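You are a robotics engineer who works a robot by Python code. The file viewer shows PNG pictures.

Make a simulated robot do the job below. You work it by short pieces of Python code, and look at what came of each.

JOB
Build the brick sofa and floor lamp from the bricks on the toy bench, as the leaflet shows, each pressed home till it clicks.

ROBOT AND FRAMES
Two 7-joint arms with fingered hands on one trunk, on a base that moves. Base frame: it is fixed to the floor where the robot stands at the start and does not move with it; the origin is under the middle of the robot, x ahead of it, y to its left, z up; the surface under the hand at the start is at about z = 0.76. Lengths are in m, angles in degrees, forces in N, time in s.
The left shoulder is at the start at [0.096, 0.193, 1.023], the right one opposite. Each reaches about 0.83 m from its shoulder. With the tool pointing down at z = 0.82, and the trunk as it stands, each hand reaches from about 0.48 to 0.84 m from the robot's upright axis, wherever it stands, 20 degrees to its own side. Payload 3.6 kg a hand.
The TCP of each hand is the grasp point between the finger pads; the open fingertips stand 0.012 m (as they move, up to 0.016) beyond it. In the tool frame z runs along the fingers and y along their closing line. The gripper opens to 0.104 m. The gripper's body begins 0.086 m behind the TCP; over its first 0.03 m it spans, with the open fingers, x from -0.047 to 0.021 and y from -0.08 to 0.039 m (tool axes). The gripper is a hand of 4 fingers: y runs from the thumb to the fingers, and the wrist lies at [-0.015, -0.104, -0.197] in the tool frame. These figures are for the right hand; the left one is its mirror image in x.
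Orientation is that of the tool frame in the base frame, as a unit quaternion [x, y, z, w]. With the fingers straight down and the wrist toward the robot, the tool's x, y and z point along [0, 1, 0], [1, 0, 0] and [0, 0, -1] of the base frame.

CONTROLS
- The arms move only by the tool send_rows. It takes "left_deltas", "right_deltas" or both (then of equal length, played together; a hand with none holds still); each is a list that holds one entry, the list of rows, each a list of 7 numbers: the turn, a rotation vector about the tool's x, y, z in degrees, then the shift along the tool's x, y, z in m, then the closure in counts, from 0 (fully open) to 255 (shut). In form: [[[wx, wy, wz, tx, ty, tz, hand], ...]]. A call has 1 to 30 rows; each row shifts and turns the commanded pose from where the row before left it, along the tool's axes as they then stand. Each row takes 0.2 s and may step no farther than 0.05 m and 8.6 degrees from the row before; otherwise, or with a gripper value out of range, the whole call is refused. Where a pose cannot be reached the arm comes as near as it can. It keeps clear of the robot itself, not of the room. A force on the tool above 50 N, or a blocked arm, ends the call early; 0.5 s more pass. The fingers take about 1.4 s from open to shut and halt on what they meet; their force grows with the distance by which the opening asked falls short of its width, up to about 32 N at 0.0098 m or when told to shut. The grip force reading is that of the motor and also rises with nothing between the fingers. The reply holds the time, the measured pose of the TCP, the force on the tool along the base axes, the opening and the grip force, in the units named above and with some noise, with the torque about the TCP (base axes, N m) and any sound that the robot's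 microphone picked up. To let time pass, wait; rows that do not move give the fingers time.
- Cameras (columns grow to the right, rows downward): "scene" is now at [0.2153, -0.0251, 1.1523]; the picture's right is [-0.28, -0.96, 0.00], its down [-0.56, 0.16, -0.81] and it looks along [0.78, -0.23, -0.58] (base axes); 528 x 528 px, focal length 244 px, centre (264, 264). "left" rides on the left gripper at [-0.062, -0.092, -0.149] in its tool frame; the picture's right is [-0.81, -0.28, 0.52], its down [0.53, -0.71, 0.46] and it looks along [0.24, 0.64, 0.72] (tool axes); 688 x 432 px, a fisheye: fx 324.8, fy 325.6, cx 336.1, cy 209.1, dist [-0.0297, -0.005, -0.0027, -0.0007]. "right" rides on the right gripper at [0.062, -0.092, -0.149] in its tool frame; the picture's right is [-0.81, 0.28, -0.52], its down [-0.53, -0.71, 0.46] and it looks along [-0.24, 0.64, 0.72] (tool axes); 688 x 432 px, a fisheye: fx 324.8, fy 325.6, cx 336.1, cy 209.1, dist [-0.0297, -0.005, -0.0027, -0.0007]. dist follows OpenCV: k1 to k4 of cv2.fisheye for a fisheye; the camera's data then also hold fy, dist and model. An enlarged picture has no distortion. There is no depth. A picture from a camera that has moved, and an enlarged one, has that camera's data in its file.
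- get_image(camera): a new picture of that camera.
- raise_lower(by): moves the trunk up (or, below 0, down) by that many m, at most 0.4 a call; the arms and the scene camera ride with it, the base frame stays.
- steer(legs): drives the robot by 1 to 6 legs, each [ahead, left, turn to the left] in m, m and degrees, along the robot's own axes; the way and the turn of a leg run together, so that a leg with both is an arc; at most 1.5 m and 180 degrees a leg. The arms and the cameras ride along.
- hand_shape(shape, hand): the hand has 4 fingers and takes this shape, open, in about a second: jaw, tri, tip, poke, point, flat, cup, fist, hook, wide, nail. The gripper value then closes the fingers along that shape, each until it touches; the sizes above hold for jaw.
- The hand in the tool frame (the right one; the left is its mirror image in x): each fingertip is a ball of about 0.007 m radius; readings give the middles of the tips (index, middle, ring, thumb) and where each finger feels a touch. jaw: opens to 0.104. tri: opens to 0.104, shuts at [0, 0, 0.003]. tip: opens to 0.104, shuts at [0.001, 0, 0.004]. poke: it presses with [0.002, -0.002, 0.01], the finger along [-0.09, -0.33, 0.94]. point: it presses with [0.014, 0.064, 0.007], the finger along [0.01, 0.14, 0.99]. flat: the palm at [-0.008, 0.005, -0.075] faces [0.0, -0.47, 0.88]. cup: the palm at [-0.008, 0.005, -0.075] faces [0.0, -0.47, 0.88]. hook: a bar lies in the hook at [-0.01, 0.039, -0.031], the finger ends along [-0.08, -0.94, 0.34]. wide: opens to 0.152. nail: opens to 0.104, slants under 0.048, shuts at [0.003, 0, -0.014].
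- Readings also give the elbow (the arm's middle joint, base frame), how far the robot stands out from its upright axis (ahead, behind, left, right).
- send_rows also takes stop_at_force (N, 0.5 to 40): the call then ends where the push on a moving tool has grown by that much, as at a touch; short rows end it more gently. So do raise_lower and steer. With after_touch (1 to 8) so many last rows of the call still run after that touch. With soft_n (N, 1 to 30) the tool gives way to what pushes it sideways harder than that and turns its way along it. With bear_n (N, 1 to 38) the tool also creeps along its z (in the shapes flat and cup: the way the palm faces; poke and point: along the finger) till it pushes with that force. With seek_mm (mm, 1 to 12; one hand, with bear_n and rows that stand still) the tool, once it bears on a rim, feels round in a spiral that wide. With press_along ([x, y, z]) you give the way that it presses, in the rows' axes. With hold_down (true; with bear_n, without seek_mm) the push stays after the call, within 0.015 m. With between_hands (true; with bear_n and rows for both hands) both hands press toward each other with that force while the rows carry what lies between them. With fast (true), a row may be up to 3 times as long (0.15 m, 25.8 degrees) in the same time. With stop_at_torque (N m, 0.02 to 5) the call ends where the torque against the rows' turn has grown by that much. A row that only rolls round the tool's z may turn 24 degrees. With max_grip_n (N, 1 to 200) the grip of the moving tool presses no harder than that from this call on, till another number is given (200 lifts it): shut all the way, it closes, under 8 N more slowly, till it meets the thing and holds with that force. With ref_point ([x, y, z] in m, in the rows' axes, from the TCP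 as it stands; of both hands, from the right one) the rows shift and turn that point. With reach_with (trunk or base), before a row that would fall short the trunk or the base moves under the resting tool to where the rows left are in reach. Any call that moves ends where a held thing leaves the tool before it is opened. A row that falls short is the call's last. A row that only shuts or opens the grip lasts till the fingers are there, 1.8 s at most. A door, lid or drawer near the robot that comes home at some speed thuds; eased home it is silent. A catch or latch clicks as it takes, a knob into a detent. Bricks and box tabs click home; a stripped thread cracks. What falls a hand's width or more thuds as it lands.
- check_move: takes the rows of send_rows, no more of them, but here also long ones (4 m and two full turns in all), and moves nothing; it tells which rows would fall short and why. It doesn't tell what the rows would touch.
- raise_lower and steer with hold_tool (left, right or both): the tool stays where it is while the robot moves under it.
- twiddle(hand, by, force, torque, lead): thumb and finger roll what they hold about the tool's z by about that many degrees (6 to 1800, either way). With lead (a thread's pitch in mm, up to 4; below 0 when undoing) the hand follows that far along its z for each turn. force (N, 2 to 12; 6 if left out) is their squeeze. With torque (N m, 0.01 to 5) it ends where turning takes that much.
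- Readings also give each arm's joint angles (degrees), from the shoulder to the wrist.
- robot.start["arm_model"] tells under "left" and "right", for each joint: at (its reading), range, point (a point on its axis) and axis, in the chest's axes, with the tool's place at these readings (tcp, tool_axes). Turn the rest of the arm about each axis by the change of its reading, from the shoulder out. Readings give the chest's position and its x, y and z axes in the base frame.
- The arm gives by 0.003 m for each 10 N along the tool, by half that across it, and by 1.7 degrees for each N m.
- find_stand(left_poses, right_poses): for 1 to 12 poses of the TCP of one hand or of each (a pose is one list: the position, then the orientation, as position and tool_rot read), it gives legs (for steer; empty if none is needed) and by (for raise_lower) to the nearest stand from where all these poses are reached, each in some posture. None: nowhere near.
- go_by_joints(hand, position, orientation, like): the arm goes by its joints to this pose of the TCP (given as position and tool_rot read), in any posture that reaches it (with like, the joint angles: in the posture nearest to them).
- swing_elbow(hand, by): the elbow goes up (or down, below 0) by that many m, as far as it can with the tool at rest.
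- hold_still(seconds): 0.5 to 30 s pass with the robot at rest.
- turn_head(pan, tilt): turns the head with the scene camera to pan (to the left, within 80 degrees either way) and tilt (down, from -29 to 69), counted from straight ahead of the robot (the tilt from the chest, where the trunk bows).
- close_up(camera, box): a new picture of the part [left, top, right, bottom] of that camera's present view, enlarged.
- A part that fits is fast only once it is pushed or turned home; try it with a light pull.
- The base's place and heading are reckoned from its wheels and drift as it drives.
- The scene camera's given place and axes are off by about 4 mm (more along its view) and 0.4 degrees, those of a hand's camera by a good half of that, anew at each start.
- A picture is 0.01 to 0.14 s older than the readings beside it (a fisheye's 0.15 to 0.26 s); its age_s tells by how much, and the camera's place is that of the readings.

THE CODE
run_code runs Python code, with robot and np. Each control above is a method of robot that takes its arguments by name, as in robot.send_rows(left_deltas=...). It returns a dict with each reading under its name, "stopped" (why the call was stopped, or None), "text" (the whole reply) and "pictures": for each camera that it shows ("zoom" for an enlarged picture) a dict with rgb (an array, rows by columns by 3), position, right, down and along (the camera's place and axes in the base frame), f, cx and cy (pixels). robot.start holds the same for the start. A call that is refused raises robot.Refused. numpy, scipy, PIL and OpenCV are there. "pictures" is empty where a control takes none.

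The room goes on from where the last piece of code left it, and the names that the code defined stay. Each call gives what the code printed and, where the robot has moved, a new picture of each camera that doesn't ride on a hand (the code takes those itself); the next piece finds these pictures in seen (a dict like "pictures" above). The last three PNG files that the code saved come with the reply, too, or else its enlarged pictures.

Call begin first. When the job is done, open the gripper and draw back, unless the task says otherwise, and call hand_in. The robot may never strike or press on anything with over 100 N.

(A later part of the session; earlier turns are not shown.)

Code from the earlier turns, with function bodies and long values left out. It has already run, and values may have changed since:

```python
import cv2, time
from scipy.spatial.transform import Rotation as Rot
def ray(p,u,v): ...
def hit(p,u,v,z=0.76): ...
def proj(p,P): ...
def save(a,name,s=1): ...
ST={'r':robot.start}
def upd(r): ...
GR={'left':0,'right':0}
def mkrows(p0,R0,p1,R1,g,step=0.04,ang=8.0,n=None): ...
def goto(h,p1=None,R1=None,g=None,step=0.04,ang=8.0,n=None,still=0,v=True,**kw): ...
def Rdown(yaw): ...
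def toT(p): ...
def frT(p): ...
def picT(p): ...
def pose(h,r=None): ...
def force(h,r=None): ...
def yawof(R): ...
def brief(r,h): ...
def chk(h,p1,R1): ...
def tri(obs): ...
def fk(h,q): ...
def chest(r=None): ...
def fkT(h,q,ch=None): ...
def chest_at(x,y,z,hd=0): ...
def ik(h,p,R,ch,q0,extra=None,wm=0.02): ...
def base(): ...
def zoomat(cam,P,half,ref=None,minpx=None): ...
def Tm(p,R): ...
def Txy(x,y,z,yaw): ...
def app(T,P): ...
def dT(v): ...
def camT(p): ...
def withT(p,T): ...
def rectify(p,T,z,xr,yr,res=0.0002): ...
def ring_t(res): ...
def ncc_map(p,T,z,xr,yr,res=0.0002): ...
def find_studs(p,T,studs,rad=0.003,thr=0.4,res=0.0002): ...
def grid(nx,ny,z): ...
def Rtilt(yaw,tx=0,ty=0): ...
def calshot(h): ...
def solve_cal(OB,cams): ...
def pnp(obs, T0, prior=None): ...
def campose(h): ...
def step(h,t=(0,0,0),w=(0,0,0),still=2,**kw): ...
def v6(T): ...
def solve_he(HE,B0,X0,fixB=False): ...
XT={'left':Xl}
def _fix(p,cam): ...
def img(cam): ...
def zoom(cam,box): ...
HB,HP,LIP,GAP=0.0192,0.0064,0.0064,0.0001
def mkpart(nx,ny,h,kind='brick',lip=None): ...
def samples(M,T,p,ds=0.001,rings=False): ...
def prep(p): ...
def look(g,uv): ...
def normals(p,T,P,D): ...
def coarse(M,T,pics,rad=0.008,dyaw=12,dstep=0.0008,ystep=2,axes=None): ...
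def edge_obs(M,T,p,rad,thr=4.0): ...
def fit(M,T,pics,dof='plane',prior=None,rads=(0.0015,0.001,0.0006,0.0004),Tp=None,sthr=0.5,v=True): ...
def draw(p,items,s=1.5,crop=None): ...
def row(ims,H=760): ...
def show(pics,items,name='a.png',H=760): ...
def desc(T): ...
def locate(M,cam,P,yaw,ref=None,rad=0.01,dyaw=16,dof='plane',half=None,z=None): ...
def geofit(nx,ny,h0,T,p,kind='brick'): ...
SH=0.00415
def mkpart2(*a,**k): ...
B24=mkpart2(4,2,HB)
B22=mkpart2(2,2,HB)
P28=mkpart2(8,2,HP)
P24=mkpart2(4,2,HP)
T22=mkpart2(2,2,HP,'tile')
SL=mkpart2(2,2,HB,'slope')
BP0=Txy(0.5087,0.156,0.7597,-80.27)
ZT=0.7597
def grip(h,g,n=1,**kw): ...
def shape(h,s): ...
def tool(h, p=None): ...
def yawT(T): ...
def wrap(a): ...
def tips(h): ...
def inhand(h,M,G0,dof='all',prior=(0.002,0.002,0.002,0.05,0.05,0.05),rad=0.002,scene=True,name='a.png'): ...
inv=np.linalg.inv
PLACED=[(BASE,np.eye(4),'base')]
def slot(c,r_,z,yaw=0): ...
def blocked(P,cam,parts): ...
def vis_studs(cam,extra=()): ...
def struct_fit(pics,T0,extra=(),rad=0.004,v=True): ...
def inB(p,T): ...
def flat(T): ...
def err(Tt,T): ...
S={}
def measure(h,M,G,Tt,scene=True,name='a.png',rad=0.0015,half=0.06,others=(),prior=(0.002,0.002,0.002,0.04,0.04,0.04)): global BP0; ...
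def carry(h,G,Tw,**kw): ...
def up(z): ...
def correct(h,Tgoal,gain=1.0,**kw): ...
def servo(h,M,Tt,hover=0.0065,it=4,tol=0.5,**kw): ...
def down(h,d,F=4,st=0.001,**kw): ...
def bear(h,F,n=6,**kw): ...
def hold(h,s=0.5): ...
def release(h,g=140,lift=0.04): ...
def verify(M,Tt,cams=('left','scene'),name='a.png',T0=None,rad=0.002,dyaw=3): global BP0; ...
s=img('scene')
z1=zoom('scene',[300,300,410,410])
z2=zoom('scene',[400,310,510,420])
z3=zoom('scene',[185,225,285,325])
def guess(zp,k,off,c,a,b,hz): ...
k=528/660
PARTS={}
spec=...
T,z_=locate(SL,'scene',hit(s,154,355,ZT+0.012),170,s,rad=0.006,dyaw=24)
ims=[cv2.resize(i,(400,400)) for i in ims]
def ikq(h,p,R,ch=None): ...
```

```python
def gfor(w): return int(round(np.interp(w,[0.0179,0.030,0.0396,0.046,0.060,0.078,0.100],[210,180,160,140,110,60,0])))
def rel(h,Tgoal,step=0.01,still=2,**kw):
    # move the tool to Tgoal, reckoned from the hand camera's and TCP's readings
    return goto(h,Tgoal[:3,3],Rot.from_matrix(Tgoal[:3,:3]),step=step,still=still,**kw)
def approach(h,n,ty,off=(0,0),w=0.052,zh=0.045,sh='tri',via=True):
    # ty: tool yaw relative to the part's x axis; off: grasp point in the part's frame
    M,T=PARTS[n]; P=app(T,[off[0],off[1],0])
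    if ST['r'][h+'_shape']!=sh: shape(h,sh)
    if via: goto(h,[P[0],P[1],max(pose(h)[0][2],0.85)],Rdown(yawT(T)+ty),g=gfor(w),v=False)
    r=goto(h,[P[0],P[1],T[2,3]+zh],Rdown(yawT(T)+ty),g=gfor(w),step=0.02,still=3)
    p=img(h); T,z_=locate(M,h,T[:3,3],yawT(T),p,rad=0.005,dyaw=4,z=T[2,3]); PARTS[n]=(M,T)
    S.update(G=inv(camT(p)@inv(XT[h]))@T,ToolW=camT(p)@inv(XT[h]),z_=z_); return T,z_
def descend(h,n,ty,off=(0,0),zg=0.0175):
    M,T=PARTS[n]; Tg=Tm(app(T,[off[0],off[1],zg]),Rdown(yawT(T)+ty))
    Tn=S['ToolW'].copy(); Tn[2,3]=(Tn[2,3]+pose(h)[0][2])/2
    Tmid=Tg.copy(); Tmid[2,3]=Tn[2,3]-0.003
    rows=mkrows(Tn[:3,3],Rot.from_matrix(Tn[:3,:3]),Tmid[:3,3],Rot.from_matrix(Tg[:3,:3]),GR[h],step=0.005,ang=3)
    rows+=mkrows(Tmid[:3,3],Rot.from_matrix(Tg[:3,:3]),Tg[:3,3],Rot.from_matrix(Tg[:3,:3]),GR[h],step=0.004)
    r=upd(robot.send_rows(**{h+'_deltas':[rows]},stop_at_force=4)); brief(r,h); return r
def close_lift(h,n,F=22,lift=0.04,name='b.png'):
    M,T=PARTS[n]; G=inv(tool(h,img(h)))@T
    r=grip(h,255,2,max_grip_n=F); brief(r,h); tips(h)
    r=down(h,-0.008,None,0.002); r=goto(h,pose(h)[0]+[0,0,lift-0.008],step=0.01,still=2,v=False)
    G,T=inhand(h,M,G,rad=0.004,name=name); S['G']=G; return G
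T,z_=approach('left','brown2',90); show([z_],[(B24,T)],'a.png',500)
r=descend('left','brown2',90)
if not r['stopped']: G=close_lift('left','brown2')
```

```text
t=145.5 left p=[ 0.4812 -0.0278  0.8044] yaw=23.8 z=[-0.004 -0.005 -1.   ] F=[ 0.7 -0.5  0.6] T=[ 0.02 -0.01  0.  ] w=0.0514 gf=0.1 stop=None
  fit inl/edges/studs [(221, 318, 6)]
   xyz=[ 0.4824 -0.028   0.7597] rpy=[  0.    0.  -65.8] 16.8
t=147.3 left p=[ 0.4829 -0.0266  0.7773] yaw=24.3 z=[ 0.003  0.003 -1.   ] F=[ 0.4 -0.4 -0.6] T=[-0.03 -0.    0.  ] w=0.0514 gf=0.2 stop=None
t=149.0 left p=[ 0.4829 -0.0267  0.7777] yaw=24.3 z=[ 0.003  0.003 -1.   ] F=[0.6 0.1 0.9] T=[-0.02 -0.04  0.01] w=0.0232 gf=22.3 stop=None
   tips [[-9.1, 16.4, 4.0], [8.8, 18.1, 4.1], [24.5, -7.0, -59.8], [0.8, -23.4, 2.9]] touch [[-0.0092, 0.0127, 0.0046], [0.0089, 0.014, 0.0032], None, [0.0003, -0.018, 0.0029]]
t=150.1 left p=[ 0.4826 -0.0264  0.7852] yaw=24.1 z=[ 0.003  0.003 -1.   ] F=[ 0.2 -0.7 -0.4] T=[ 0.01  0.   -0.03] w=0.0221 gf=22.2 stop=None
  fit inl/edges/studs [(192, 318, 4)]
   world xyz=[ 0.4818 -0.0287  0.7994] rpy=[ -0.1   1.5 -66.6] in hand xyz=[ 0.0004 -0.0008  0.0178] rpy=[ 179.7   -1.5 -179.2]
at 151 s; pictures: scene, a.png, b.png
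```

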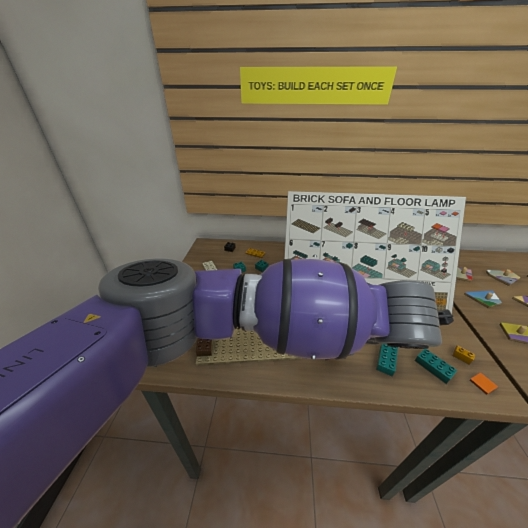

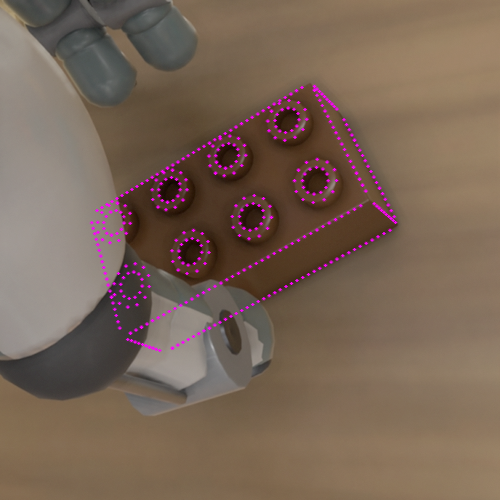

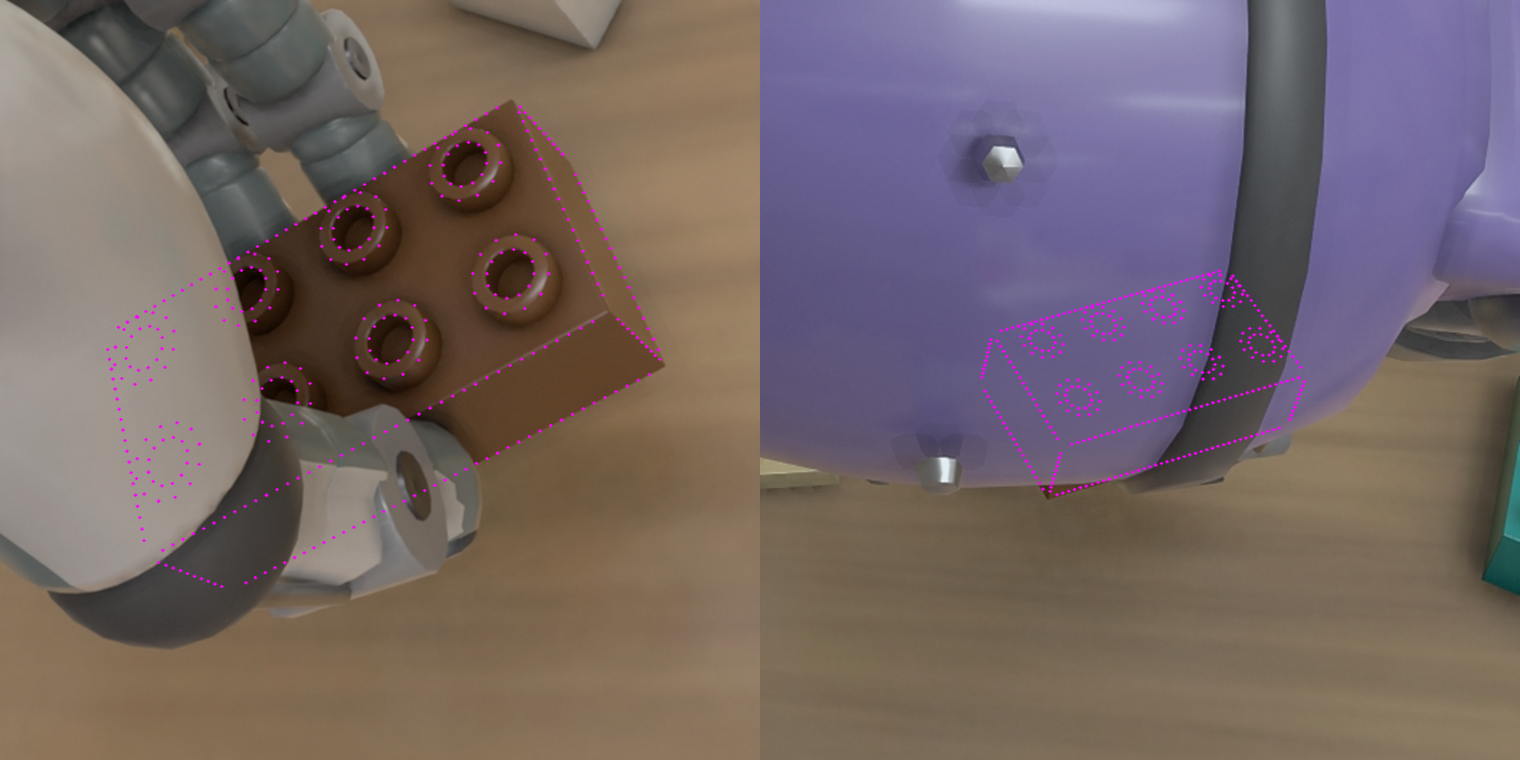

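```python
def servo(h,M,Tt,hover=0.0065,it=5,tol=0.55,**kw):
    for i in range(it):
        e=err(Tt@up(hover),S['T']); big=np.linalg.norm(e[:3])>2.5 or np.linalg.norm(e[3:])>2
        if np.hypot(e[0],e[1])<tol and abs(e[2])<1.5 and abs(e[5])<0.7 and np.hypot(e[3],e[4])<1: return True
        correct(h,Tt@up(hover),0.9 if big else 0.6); measure(h,M,S['G'],Tt,**kw)
    e=err(Tt@up(hover),S['T']); return np.hypot(e[0],e[1])<tol*1.6 and abs(e[5])<1.2
Tt=slot(6.5,2.5,HP,-90)
r=carry('left',G,BP0@Tt@up(0.045)); r=carry('left',G,BP0@Tt@up(0.009),step=0.01,still=2)
G,T=measure('left',B24,G,Tt)
print(servo('left',B24,Tt))
```

```text
t=154.7 left p=[0.5105 0.1563 0.8283] yaw=-80.0 z=[-0.022 -0.011 -1.   ] F=[-0.3 -0.9 -0.5] T=[-0.01 -0.   -0.03] w=0.0217 gf=21.4 stop=None
t=156.0 left p=[0.5104 0.1507 0.7922] yaw=-80.0 z=[-0.023 -0.007 -1.   ] F=[-0.1 -0.2 -0.1] T=[-0.01 -0.    0.02] w=0.0217 gf=22.0 stop=None
   struct[left] studs 36/41 med 0.07 xyz=[0.5104 0.1535 0.759 ] rpy=[  0.   -0.1 -80.8]
   struct[scene] studs 95/95 med 0.04 xyz=[0.5104 0.1545 0.7596] rpy=[  0.1  -0.  -80.8]
  fit inl/edges/studs [(160, 318, 3), (144, 241, 6)]
   ERR mm/deg [ 0.99  0.    9.26 -0.28  1.03 -1.3 ]  in hand xyz=[-0.0001 -0.0015  0.0173] rpy=[ 178.7   -1.  -177.9]
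   struct[left] studs 40/42 med 0.06 xyz=[0.51   0.155  0.7598] rpy=[ -0.    0.1 -80.8]
   struct[scene] studs 97/97 med 0.04 xyz=[0.5105 0.1543 0.7597] rpy=[  0.1  -0.  -80.8]
  fit inl/edges/studs [(165, 318, 3), (168, 241, 6)]
   ERR mm/deg [ 0.58  0.17  6.83 -0.34  0.02  3.14]  in hand xyz=[ 0.0001 -0.0013  0.0175] rpy=[178.8  -1.1 178.6]
   struct[left] studs 37/41 med 0.07 xyz=[0.5097 0.1553 0.7597] rpy=[ -0.    0.  -80.9]
   struct[scene] studs 96/96 med 0.04 xyz=[0.5104 0.1545 0.7596] rpy=[  0.1  -0.  -80.8]
  fit inl/edges/studs [(166, 318, 2), (135, 241, 6)]
   ERR mm/deg [0.58 0.74 6.96 1.16 0.01 0.53]  in hand xyz=[ 0.0001 -0.0013  0.0173] rpy=[178.8  -2.1 178.8]
   struct[left] studs 38/42 med 0.08 xyz=[0.5095 0.1553 0.7594] rpy=[ -0.   -0.1 -80.8]
   struct[scene] studs 96/96 med 0.04 xyz=[0.5104 0.1545 0.7596] rpy=[  0.1  -0.  -80.8]
  fit inl/edges/studs [(168, 318, 2), (154, 241, 6)]
   ERR mm/deg [-0.08 -0.81  7.21  0.21  0.34  0.13]  in hand xyz=[ 0.0001 -0.0014  0.0172] rpy=[178.5  -2.  178.8]
   struct[left] studs 36/42 med 0.08 xyz=[0.5088 0.1551 0.7609] rpy=[ -0.    0.  -80.9]
   struct[scene] studs 95/95 med 0.04 xyz=[0.5104 0.1544 0.7596] rpy=[  0.1  -0.  -80.8]
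  fit inl/edges/studs [(176, 318, 2), (123, 164, 6)]
   ERR mm/deg [-0.88  1.23  5.71  0.02  0.38 -1.89]  in hand xyz=[ 0.0008 -0.0011  0.0176] rpy=[ 178.4   -1.7 -179.1]
   struct[left] studs 37/42 med 0.08 xyz=[0.5107 0.1544 0.7603] rpy=[ -0.1  -0.  -80.8]
   struct[scene] studs 98/98 med 0.04 xyz=[0.5104 0.1544 0.7596] rpy=[  0.1  -0.  -80.8]
  fit inl/edges/studs [(179, 318, 2), (156, 241, 6)]
   ERR mm/deg [-0.57  0.85  6.7   0.03  0.1  -0.8 ]  in hand xyz=[ 0.0008 -0.0013  0.0173] rpy=[ 178.2   -1.7 -179.2]
False
at 160 s; pictures: scene, a.png
```

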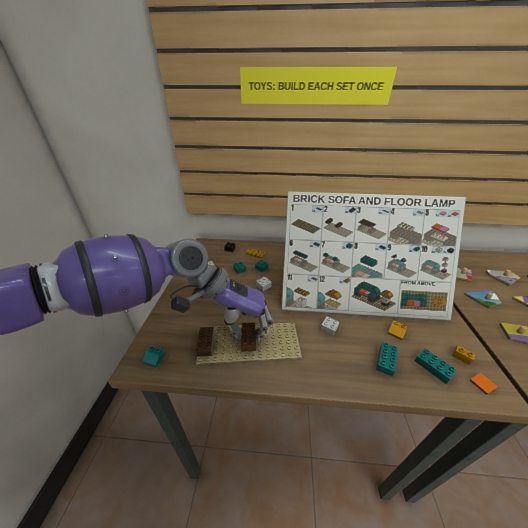

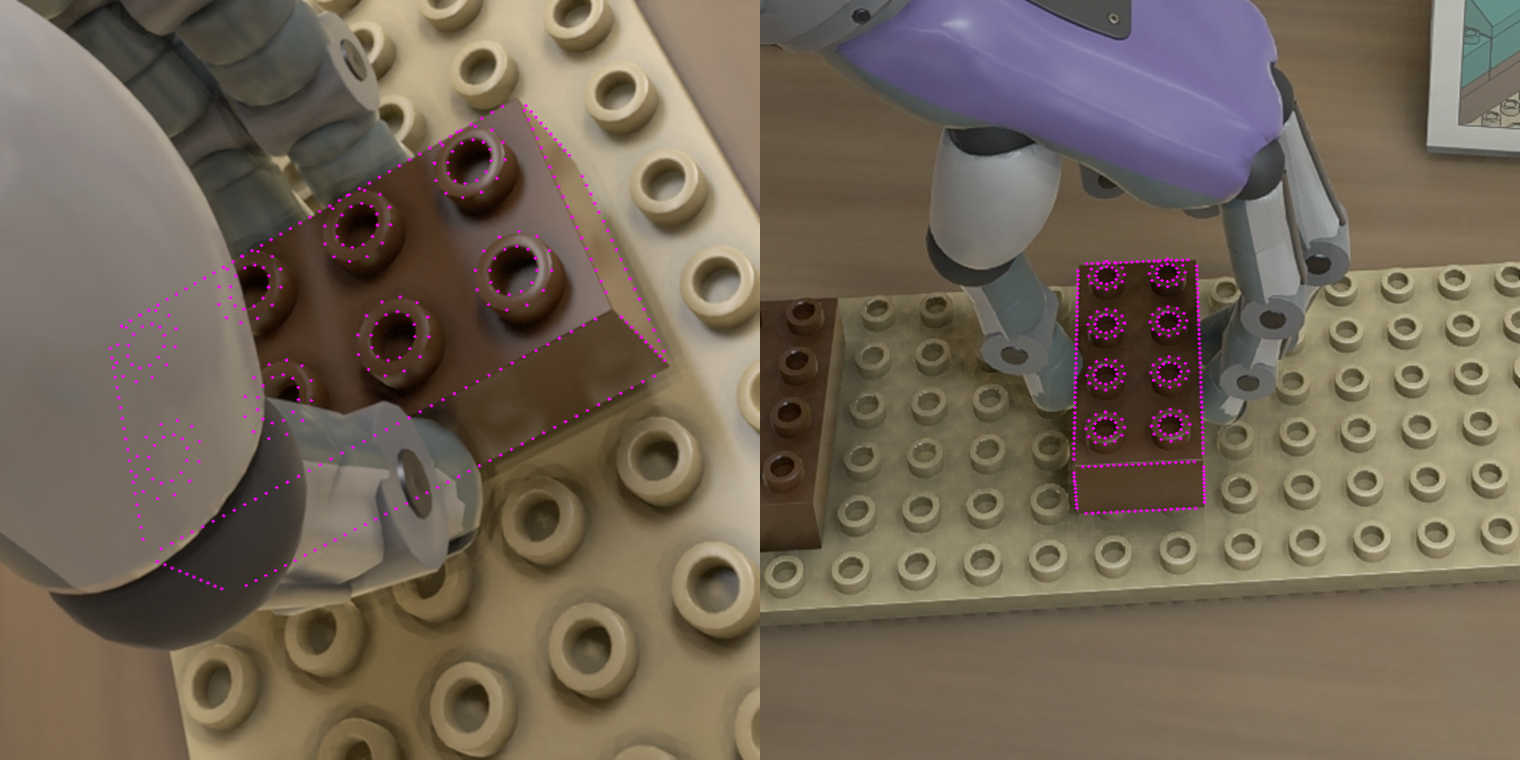

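```python
correct('left',Tt@up(0.006),0.5)
r=down('left',0.008,4)
G,T=measure('left',B24,S['G'],Tt)
```

```text
t=162.6 left p=[0.5106 0.1518 0.7866] yaw=-80.3 z=[-0.024 -0.037 -0.999] F=[-0.5 -0.4  0.3] T=[ 0.01 -0.04  0.06] w=0.021 gf=21.8 stop=stopped in row 8 (left hand): the force on the tool changed by as much as was asked; the commanded pose now lies on the row's line, as far along as the tool got
   > stopped in row 8 (left hand): the force on the tool changed by as much as was asked; the commanded pose now lies on the row's line, as far along as the tool got
   struct[left] studs 34/41 med 0.08 xyz=[0.51   0.1553 0.7589] rpy=[  0.   -0.  -81.3]
   struct[scene] studs 93/93 med 0.04 xyz=[0.51   0.1543 0.7596] rpy=[  0.1  -0.  -81.2]
  fit inl/edges/studs [(166, 318, 2), (143, 241, 6)]
   ERR mm/deg [-0.25  0.17  3.29  0.45  0.01  0.04]  in hand xyz=[ 0.0002 -0.0015  0.0172] rpy=[ 178.3   -2.2 -179.1]
at 163 s; pictures: scene, a.png
```

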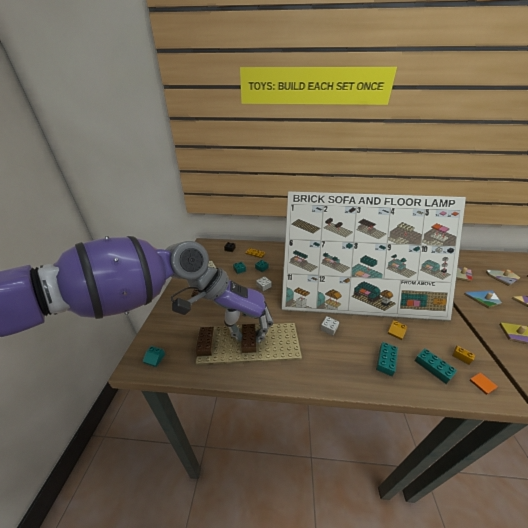

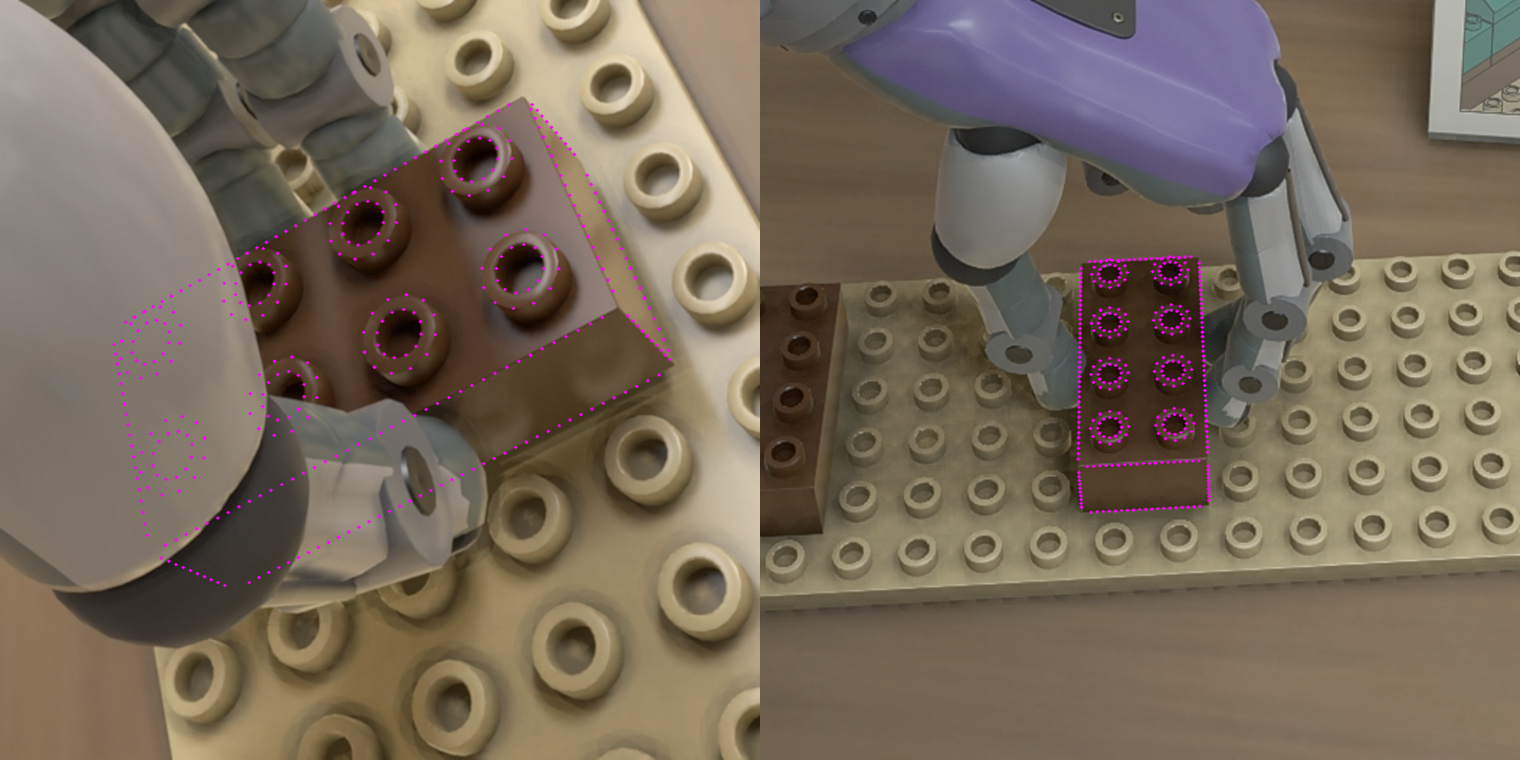

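```python
def press(h,Fs=(12,20,26),n=6,**kw):
    for F in Fs:
        r=bear(h,F,n,**kw)
        if 'click' in r['text']: return True
        if r['stopped']: return False
    return False
def release(h,g=140,lift=0.04):
    if force(h)[2]>3: r=bear(h,1.5,5)
    r=grip(h,g,2); brief(r,h)
    r=down(h,-0.008,None,0.002); r=down(h,-(lift-0.008),None,0.008)
ok=press('left',(12,18,22,26),max_grip_n=30); print(ok)
G,T=measure('left',B24,S['G'],Tt,name=None)
if ok:
    release('left'); T=verify(B24,Tt)
```

```text
t=164.1 left p=[0.5111 0.1534 0.7851] yaw=-80.2 z=[-0.023 -0.039 -0.999] F=[-0.4  1.7 10.2] T=[0.02 0.07 0.02] w=0.0198 gf=29.9 stop=None
t=165.6 left p=[0.5101 0.1535 0.7832] yaw=-80.2 z=[-0.019 -0.04  -0.999] F=[-1.7  3.4 17.7] T=[ 0.12 -0.03  0.01] w=0.0198 gf=29.7 stop=None
t=166.9 left p=[0.5117 0.1524 0.7824] yaw=-80.1 z=[-0.019 -0.033 -0.999] F=[ 0.7  4.6 22.5] T=[0.22 0.09 0.06] w=0.0199 gf=29.6 stop=None
t=168.3 left p=[0.5118 0.1522 0.7822] yaw=-80.4 z=[-0.022 -0.036 -0.999] F=[-0.4  5.5 26. ] T=[0.34 0.16 0.06] w=0.0199 gf=29.8 stop=None
False
   struct[left] studs 37/43 med 0.08 xyz=[0.5092 0.1554 0.7597] rpy=[ -0.1   0.1 -81.3]
   struct[scene] studs 92/92 med 0.04 xyz=[0.5101 0.1542 0.7595] rpy=[  0.1  -0.  -81.2]
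  fit inl/edges/studs [(131, 318, 2), (158, 241, 6)]
   ERR mm/deg [-0.12  0.2   0.83  1.72 -0.15 -0.06]  in hand xyz=[-0.0005 -0.0023  0.0158] rpy=[ 178.5   -3.  -179. ]
at 168 s; pictures: scene, 405_zoom.png, 407_zoom.png, 408_zoom.png
```

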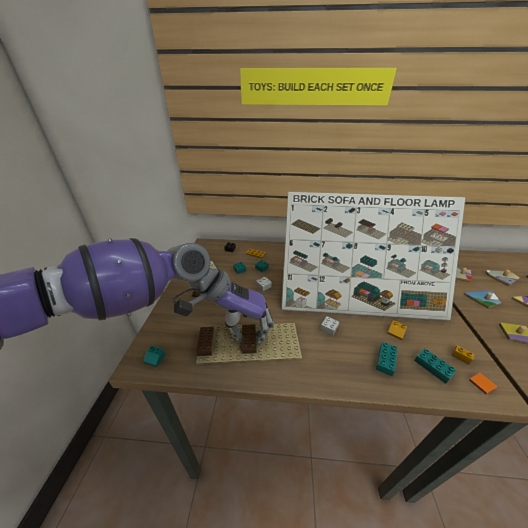

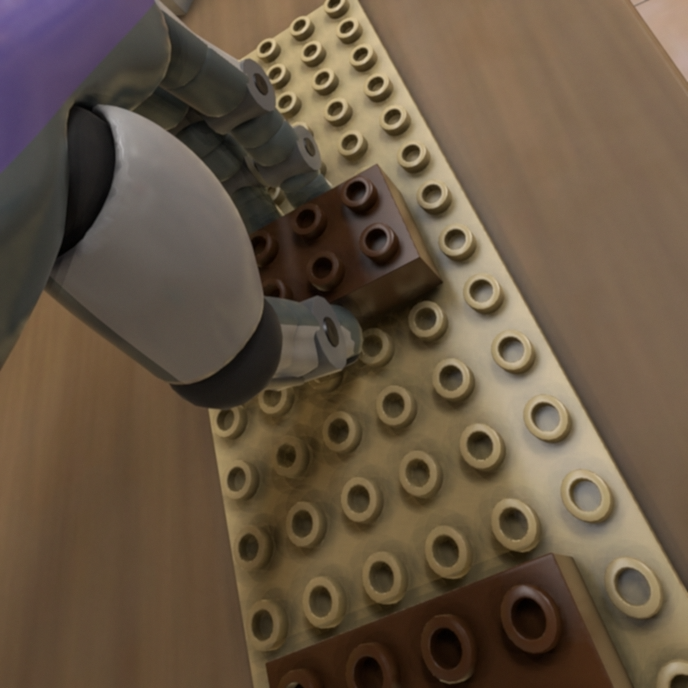

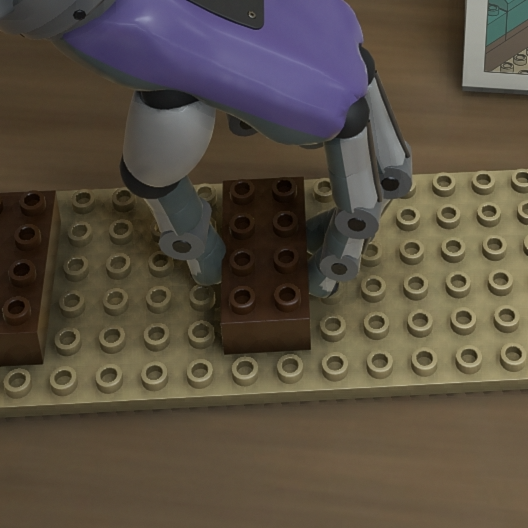

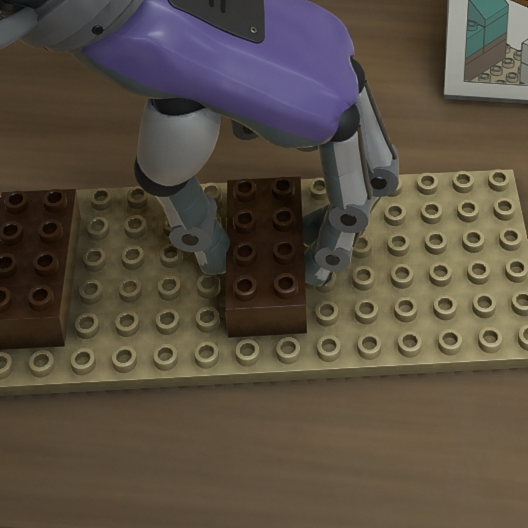

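```python
tips('left')
release('left',lift=0.05)
T=verify(B24,Tt,name='a.png')
r=shape('left','poke'); tips('left'); r=grip('left',0,2); brief(r,'left')
L=img('left'); zs=zoomat('scene',pose('left')[0],0.08); save(row([L['rgb'],zs['rgb']],600),'b.png')
```

```text
tips [[-10.0, 17.3, 4.0], [6.9, 16.7, 3.2], [24.7, -3.9, -65.0], [-1.4, -23.1, 3.7]] touch [[-0.0093, 0.0133, 0.0042], [0.0075, 0.0129, 0.0036], None, [-0.0019, -0.0207, 0.0058]]
t=169.6 left p=[0.5095 0.1534 0.7846] yaw=-80.7 z=[-0.027 -0.034 -0.999] F=[ 1.5 -0.8  2.1] T=[ 0.01 -0.    0.03] w=0.0194 gf=30.0 stop=None
t=171.2 left p=[0.509  0.1536 0.7841] yaw=-80.7 z=[-0.027 -0.034 -0.999] F=[-0.4  0.1  0.6] T=[ 0.   -0.01  0.03] w=0.0476 gf=0.1 stop=None
t=172.2 left p=[0.5097 0.1537 0.7909] yaw=-80.7 z=[-0.027 -0.034 -0.999] F=[0.2 0.8 0.2] T=[-0.01  0.03  0.02] w=0.0477 gf=0.0 stop=None
t=173.9 left p=[0.5108 0.1533 0.8339] yaw=-80.6 z=[-0.027 -0.036 -0.999] F=[-0.7  1.  -0.2] T=[-0.03  0.01  0.  ] w=0.0477 gf=0.1 stop=None
   struct[left] studs 53/59 med 0.05 xyz=[0.5092 0.1538 0.7606] rpy=[ -0.    0.  -81.7]
   struct[scene] studs 116/116 med 0.04 xyz=[0.5093 0.1538 0.7594] rpy=[  0.1  -0.  -81.6]
  fit inl/edges/studs [(175, 273, 2), (116, 241, 6)]
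   VERIFY [-0.01  0.31  0.61  1.51 -0.49  0.02]
   tips [[-1.4, 4.8, 6.1], [8.7, -2.9, -44.7], [25.2, -7.8, -51.5], [-11.5, 0.8, -39.0]] touch None
t=176.1 left p=[0.5104 0.1533 0.8338] yaw=-80.6 z=[-0.025 -0.033 -0.999] F=[ 0.7 -0.5 -0.2] T=[-0.   -0.01  0.  ] w=0.0002 gf=0.0 stop=None
at 176 s; pictures: scene, a.png, b.png
```

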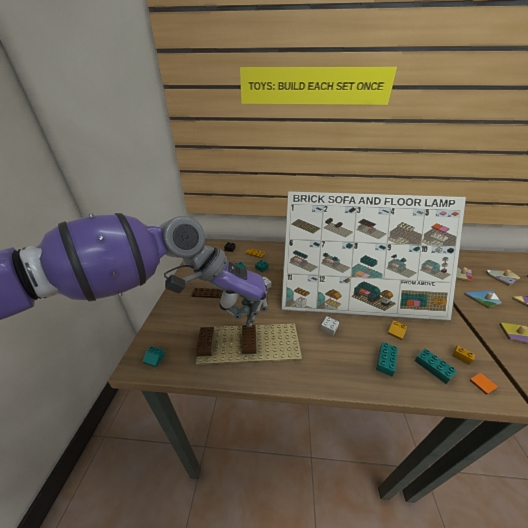

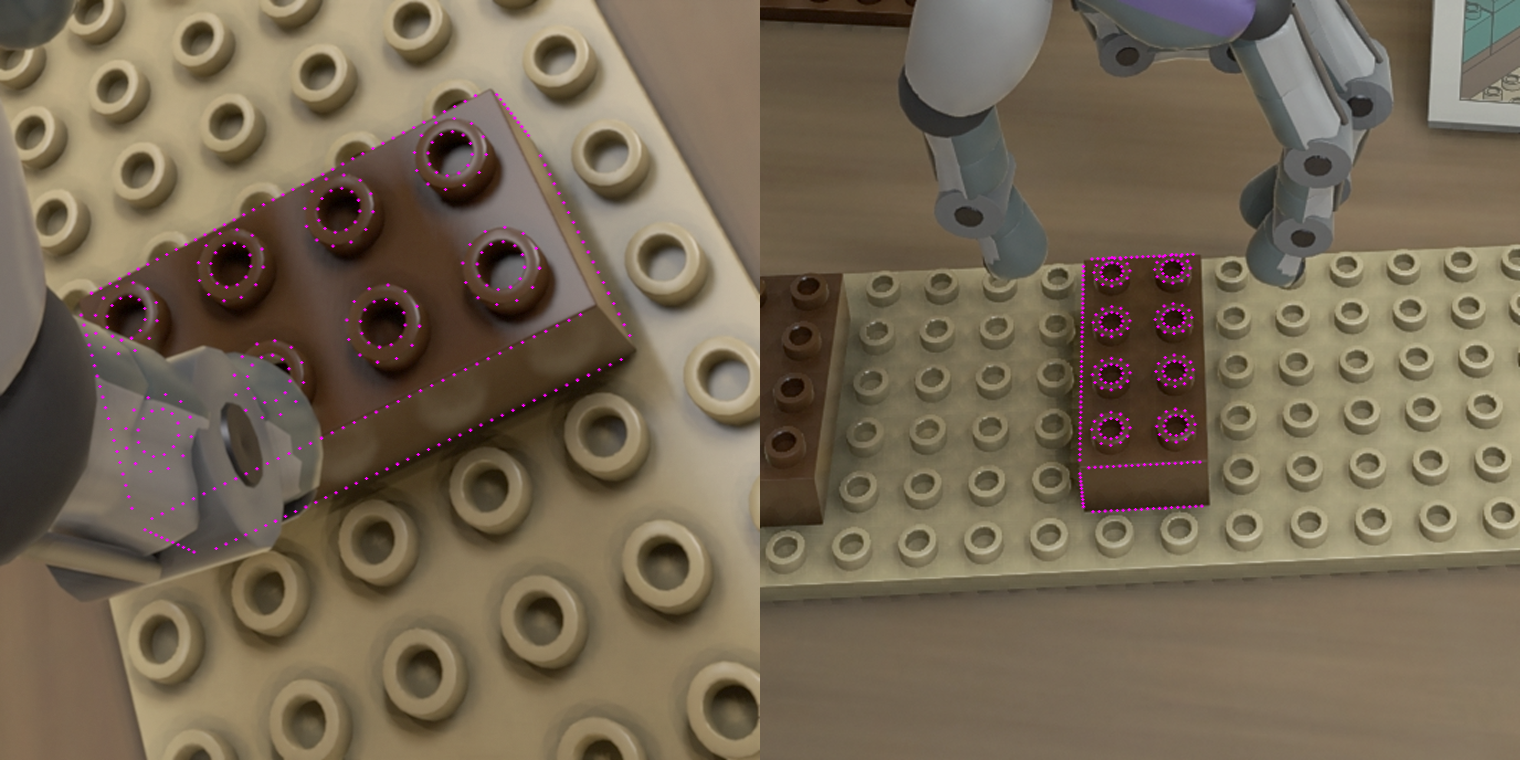

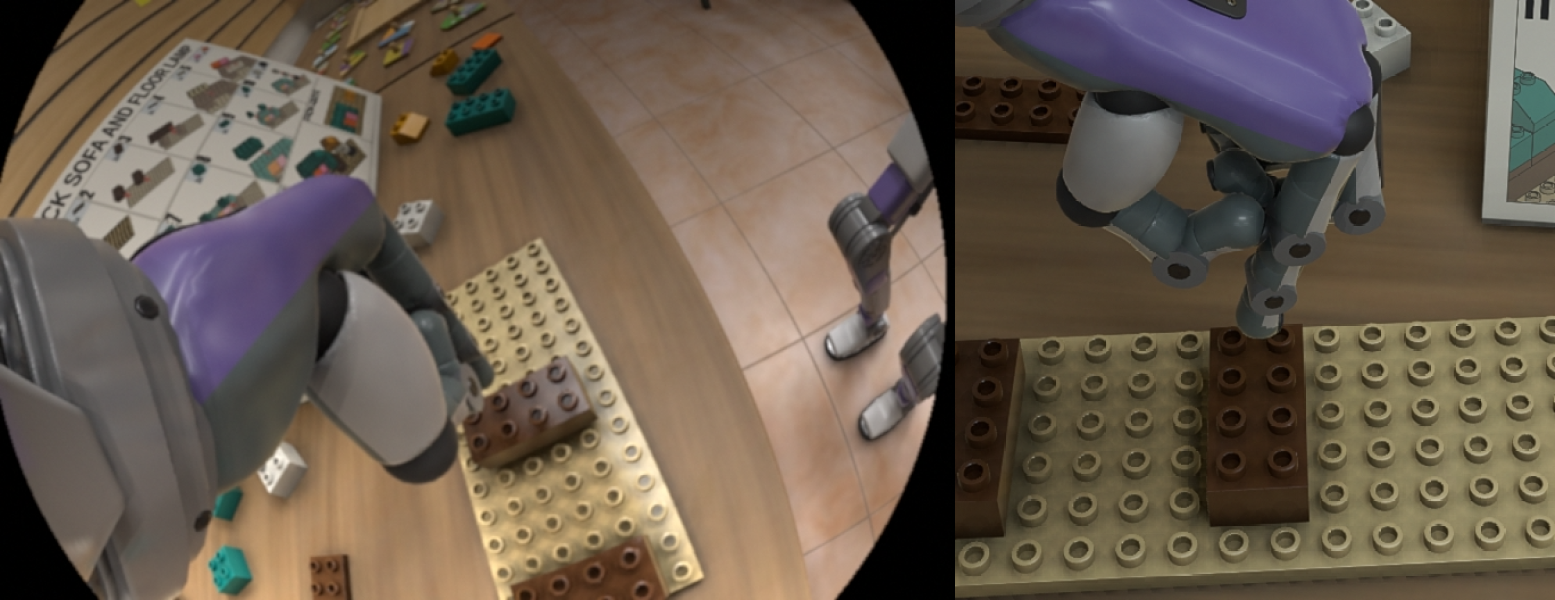

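```python
def Rpoke(h,yaw,k=1.0):
    f=np.array([0.09 if h=='left' else -0.09,-0.33,0.94]); f/=np.linalg.norm(f)
    rv=np.cross(f,[0,0,1]); rv=rv/np.linalg.norm(rv)*np.arccos(f[2])*k
    return Rdown(yaw)*Rot.from_rotvec(rv)
def poke_at(h,PB,yaw,clear=0.008,k=1.0,via=0.035):
    # PB: point on the top face, in the base plate's frame
    if ST['r'][h+'_shape']!='poke': shape(h,'poke'); grip(h,0,2)
    R=Rpoke(h,yaw,k); tip=np.array(ST['r'][h+'_fingertips'][0]); P=app(BP0,PB)
    if via: goto(h,P+[0,0,0.007+via]-R.apply(tip),R,v=False)
    tip=np.array(ST['r'][h+'_fingertips'][0])
    r=goto(h,P+[0,0,0.007+clear]-R.apply(tip),R,step=0.008,still=2,v=False)
    p,R=pose(h); print('   tip err',((p+R.apply(ST['r'][h+'_fingertips'][0])-P-[0,0,0.007])*1000).round(1))
    return down(h,clear+0.006,3)
def pressv(h,Fs,n=6):
    v=pose(h)[1].inv().apply([0,0,-1.0]); return press(h,Fs,n,press_along=[float(x) for x in v])
tips('left')
r=poke_at('left',[0,0.016,HP+HB],-80,via=0.03); tips('left')
zs=zoomat('scene',pose('left')[0],0.05); save(zs['rgb'],'a.png',1.3)
```

```text
tips [[-2.1, -1.4, 4.2], [9.4, -3.4, -46.3], [25.0, -6.7, -55.1], [-6.4, -3.5, -41.2]] touch None
   tip err [-0.3  0.   8.5]
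t=180.1 left p=[0.5256 0.1558 0.8005] yaw=-79.0 z=[-0.034 -0.341 -0.939] F=[0.8 0.3 1.1] T=[-0.01  0.03  0.01] w=0.0002 gf=0.1 stop=stopped in row 6 (left hand): the force on the tool changed by as much as was asked; the commanded pose now lies on the row's line, as far along as the tool got
   > stopped in row 6 (left hand): the force on the tool changed by as much as was asked; the commanded pose now lies on the row's line, as far along as the tool got
   tips [[-2.1, 1.2, 2.7], [9.4, -3.4, -46.3], [25.2, -7.3, -56.7], [-6.4, -3.5, -41.2]] touch [[0.0037, 0.0028, 0.0105], None, None, None]
at 180 s; pictures: scene, a.png
```

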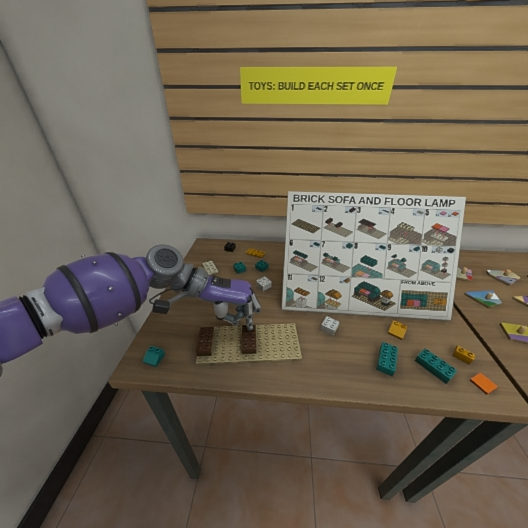

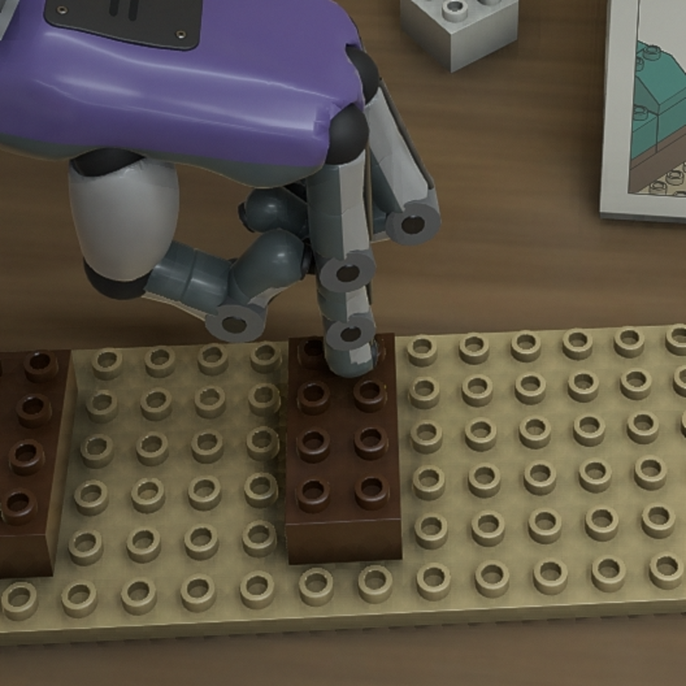

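```python
ok=pressv('left',(10,16,22,28)); tips('left'); print(ok)
zs=zoomat('scene',pose('left')[0],0.05); save(zs['rgb'],'a.png',1.3)
```

```text
t=181.6 left p=[0.527  0.1566 0.7982] yaw=-79.2 z=[-0.033 -0.345 -0.938] F=[-1.2 -0.   9.6] T=[-0.09 -0.01  0.  ] w=0.0002 gf=0.1 stop=None
t=183.3 left p=[0.5271 0.1564 0.798 ] yaw=-79.1 z=[-0.029 -0.35  -0.936] F=[-2.2  0.2 14.2] T=[-0.11 -0.06 -0.05] w=0.0002 gf=0.0 stop=None
t=185.0 left p=[0.5281 0.1539 0.7978] yaw=-79.3 z=[-0.026 -0.355 -0.935] F=[-2.3 -1.5 20.7] T=[-0.16 -0.06 -0.06] w=0.0002 gf=0.0 stop=None
t=186.4 left p=[0.5281 0.1542 0.7977] yaw=-79.2 z=[-0.024 -0.359 -0.933] F=[-4.1 -0.1 28.3] T=[-0.18 -0.06 -0.03] w=0.0002 gf=0.1 stop=None
   tips [[-1.9, -0.3, 3.9], [9.4, -3.4, -46.3], [25.2, -7.3, -56.7], [-6.4, -3.5, -41.2]] touch [[0.0021, 0.0033, 0.0092], None, None, None]
False
at 186 s; pictures: scene, a.png
```

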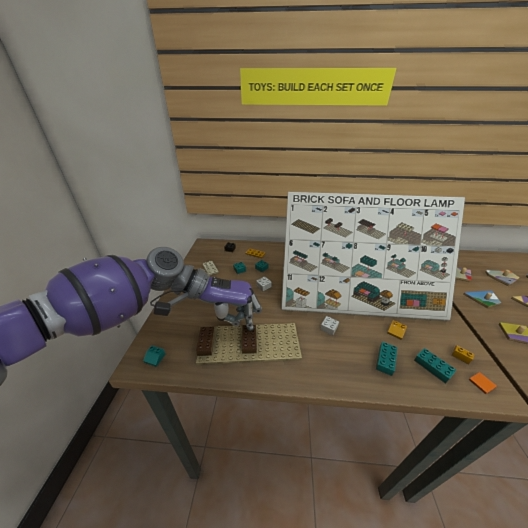

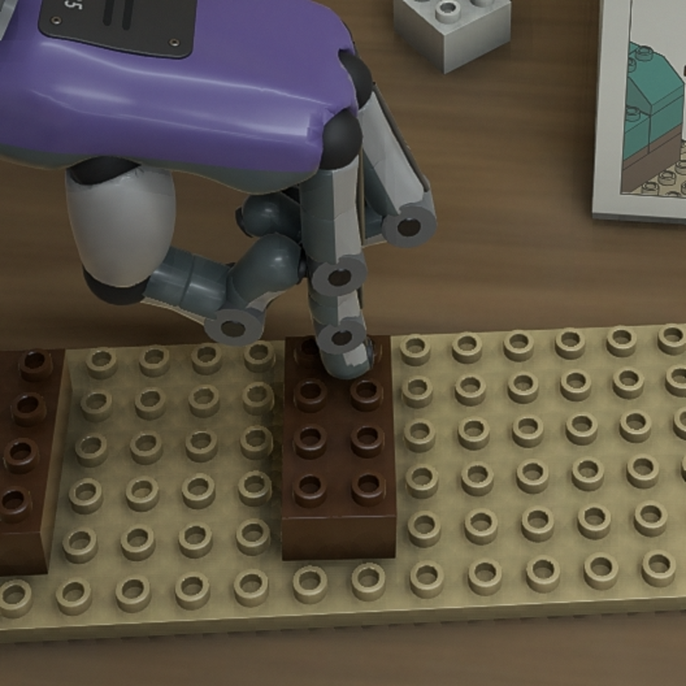

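```python
T=verify(B24,Tt,name='a.png')
def unpoke(h,lift=0.02):
    v=pose(h)[1].inv().apply([0,0,-1.0])
    if force(h)[2]>3: bear(h,1.5,5,press_along=[float(x) for x in v])
    down(h,-0.006,None,0.002); down(h,-(lift-0.006),None,0.008)
unpoke('left',0.04)
T=verify(B24,Tt,name='b.png')
T=verify(B24,PLACED[1][1],name=None,cams=('scene',))
save(np.zeros((8,8,3)),'x.png')
```

```text
struct[left] studs 67/71 med 0.05 xyz=[0.5074 0.1544 0.7597] rpy=[ -0.1   0.  -81.8]
   struct[scene] studs 121/121 med 0.04 xyz=[0.5094 0.1538 0.7595] rpy=[  0.   -0.  -81.6]
  fit inl/edges/studs [(132, 228, 3), (141, 241, 6)]
   VERIFY [-0.22 -0.06  0.46 -0.05  2.48  0.09]
t=187.8 left p=[0.5277 0.1574 0.7987] yaw=-79.0 z=[-0.034 -0.341 -0.939] F=[-0.4  0.4  2.6] T=[-0.   -0.01  0.  ] w=0.0002 gf=0.0 stop=None
t=188.8 left p=[0.5273 0.157  0.8026] yaw=-79.0 z=[-0.034 -0.341 -0.939] F=[ 0.5 -0.6  0.1] T=[ 0.02  0.01 -0.02] w=0.0002 gf=0.0 stop=None
t=190.3 left p=[0.527  0.156  0.8376] yaw=-79.0 z=[-0.034 -0.341 -0.939] F=[ 0.3 -0.3 -0.3] T=[0.01 0.   0.02] w=0.0002 gf=0.1 stop=None
   struct[left] studs 68/74 med 0.03 xyz=[0.5089 0.1531 0.7615] rpy=[ -0.   -0.  -81.6]
   struct[scene] studs 122/122 med 0.03 xyz=[0.5094 0.1538 0.7595] rpy=[  0.1  -0.  -81.6]
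  fit inl/edges/studs [(196, 228, 3), (185, 241, 6)]
   VERIFY [-0.39 -0.01  0.47  0.04  2.68  0.04]
   struct[scene] studs 99/102 med 0.04 xyz=[0.5094 0.1538 0.7595] rpy=[  0.1  -0.  -81.6]
  fit inl/edges/studs [(253, 318, 6)]
   VERIFY [-0.45  1.19 -1.54  0.08  0.   -0.  ]
at 190 s; pictures: scene, a.png, b.png, x.png
```

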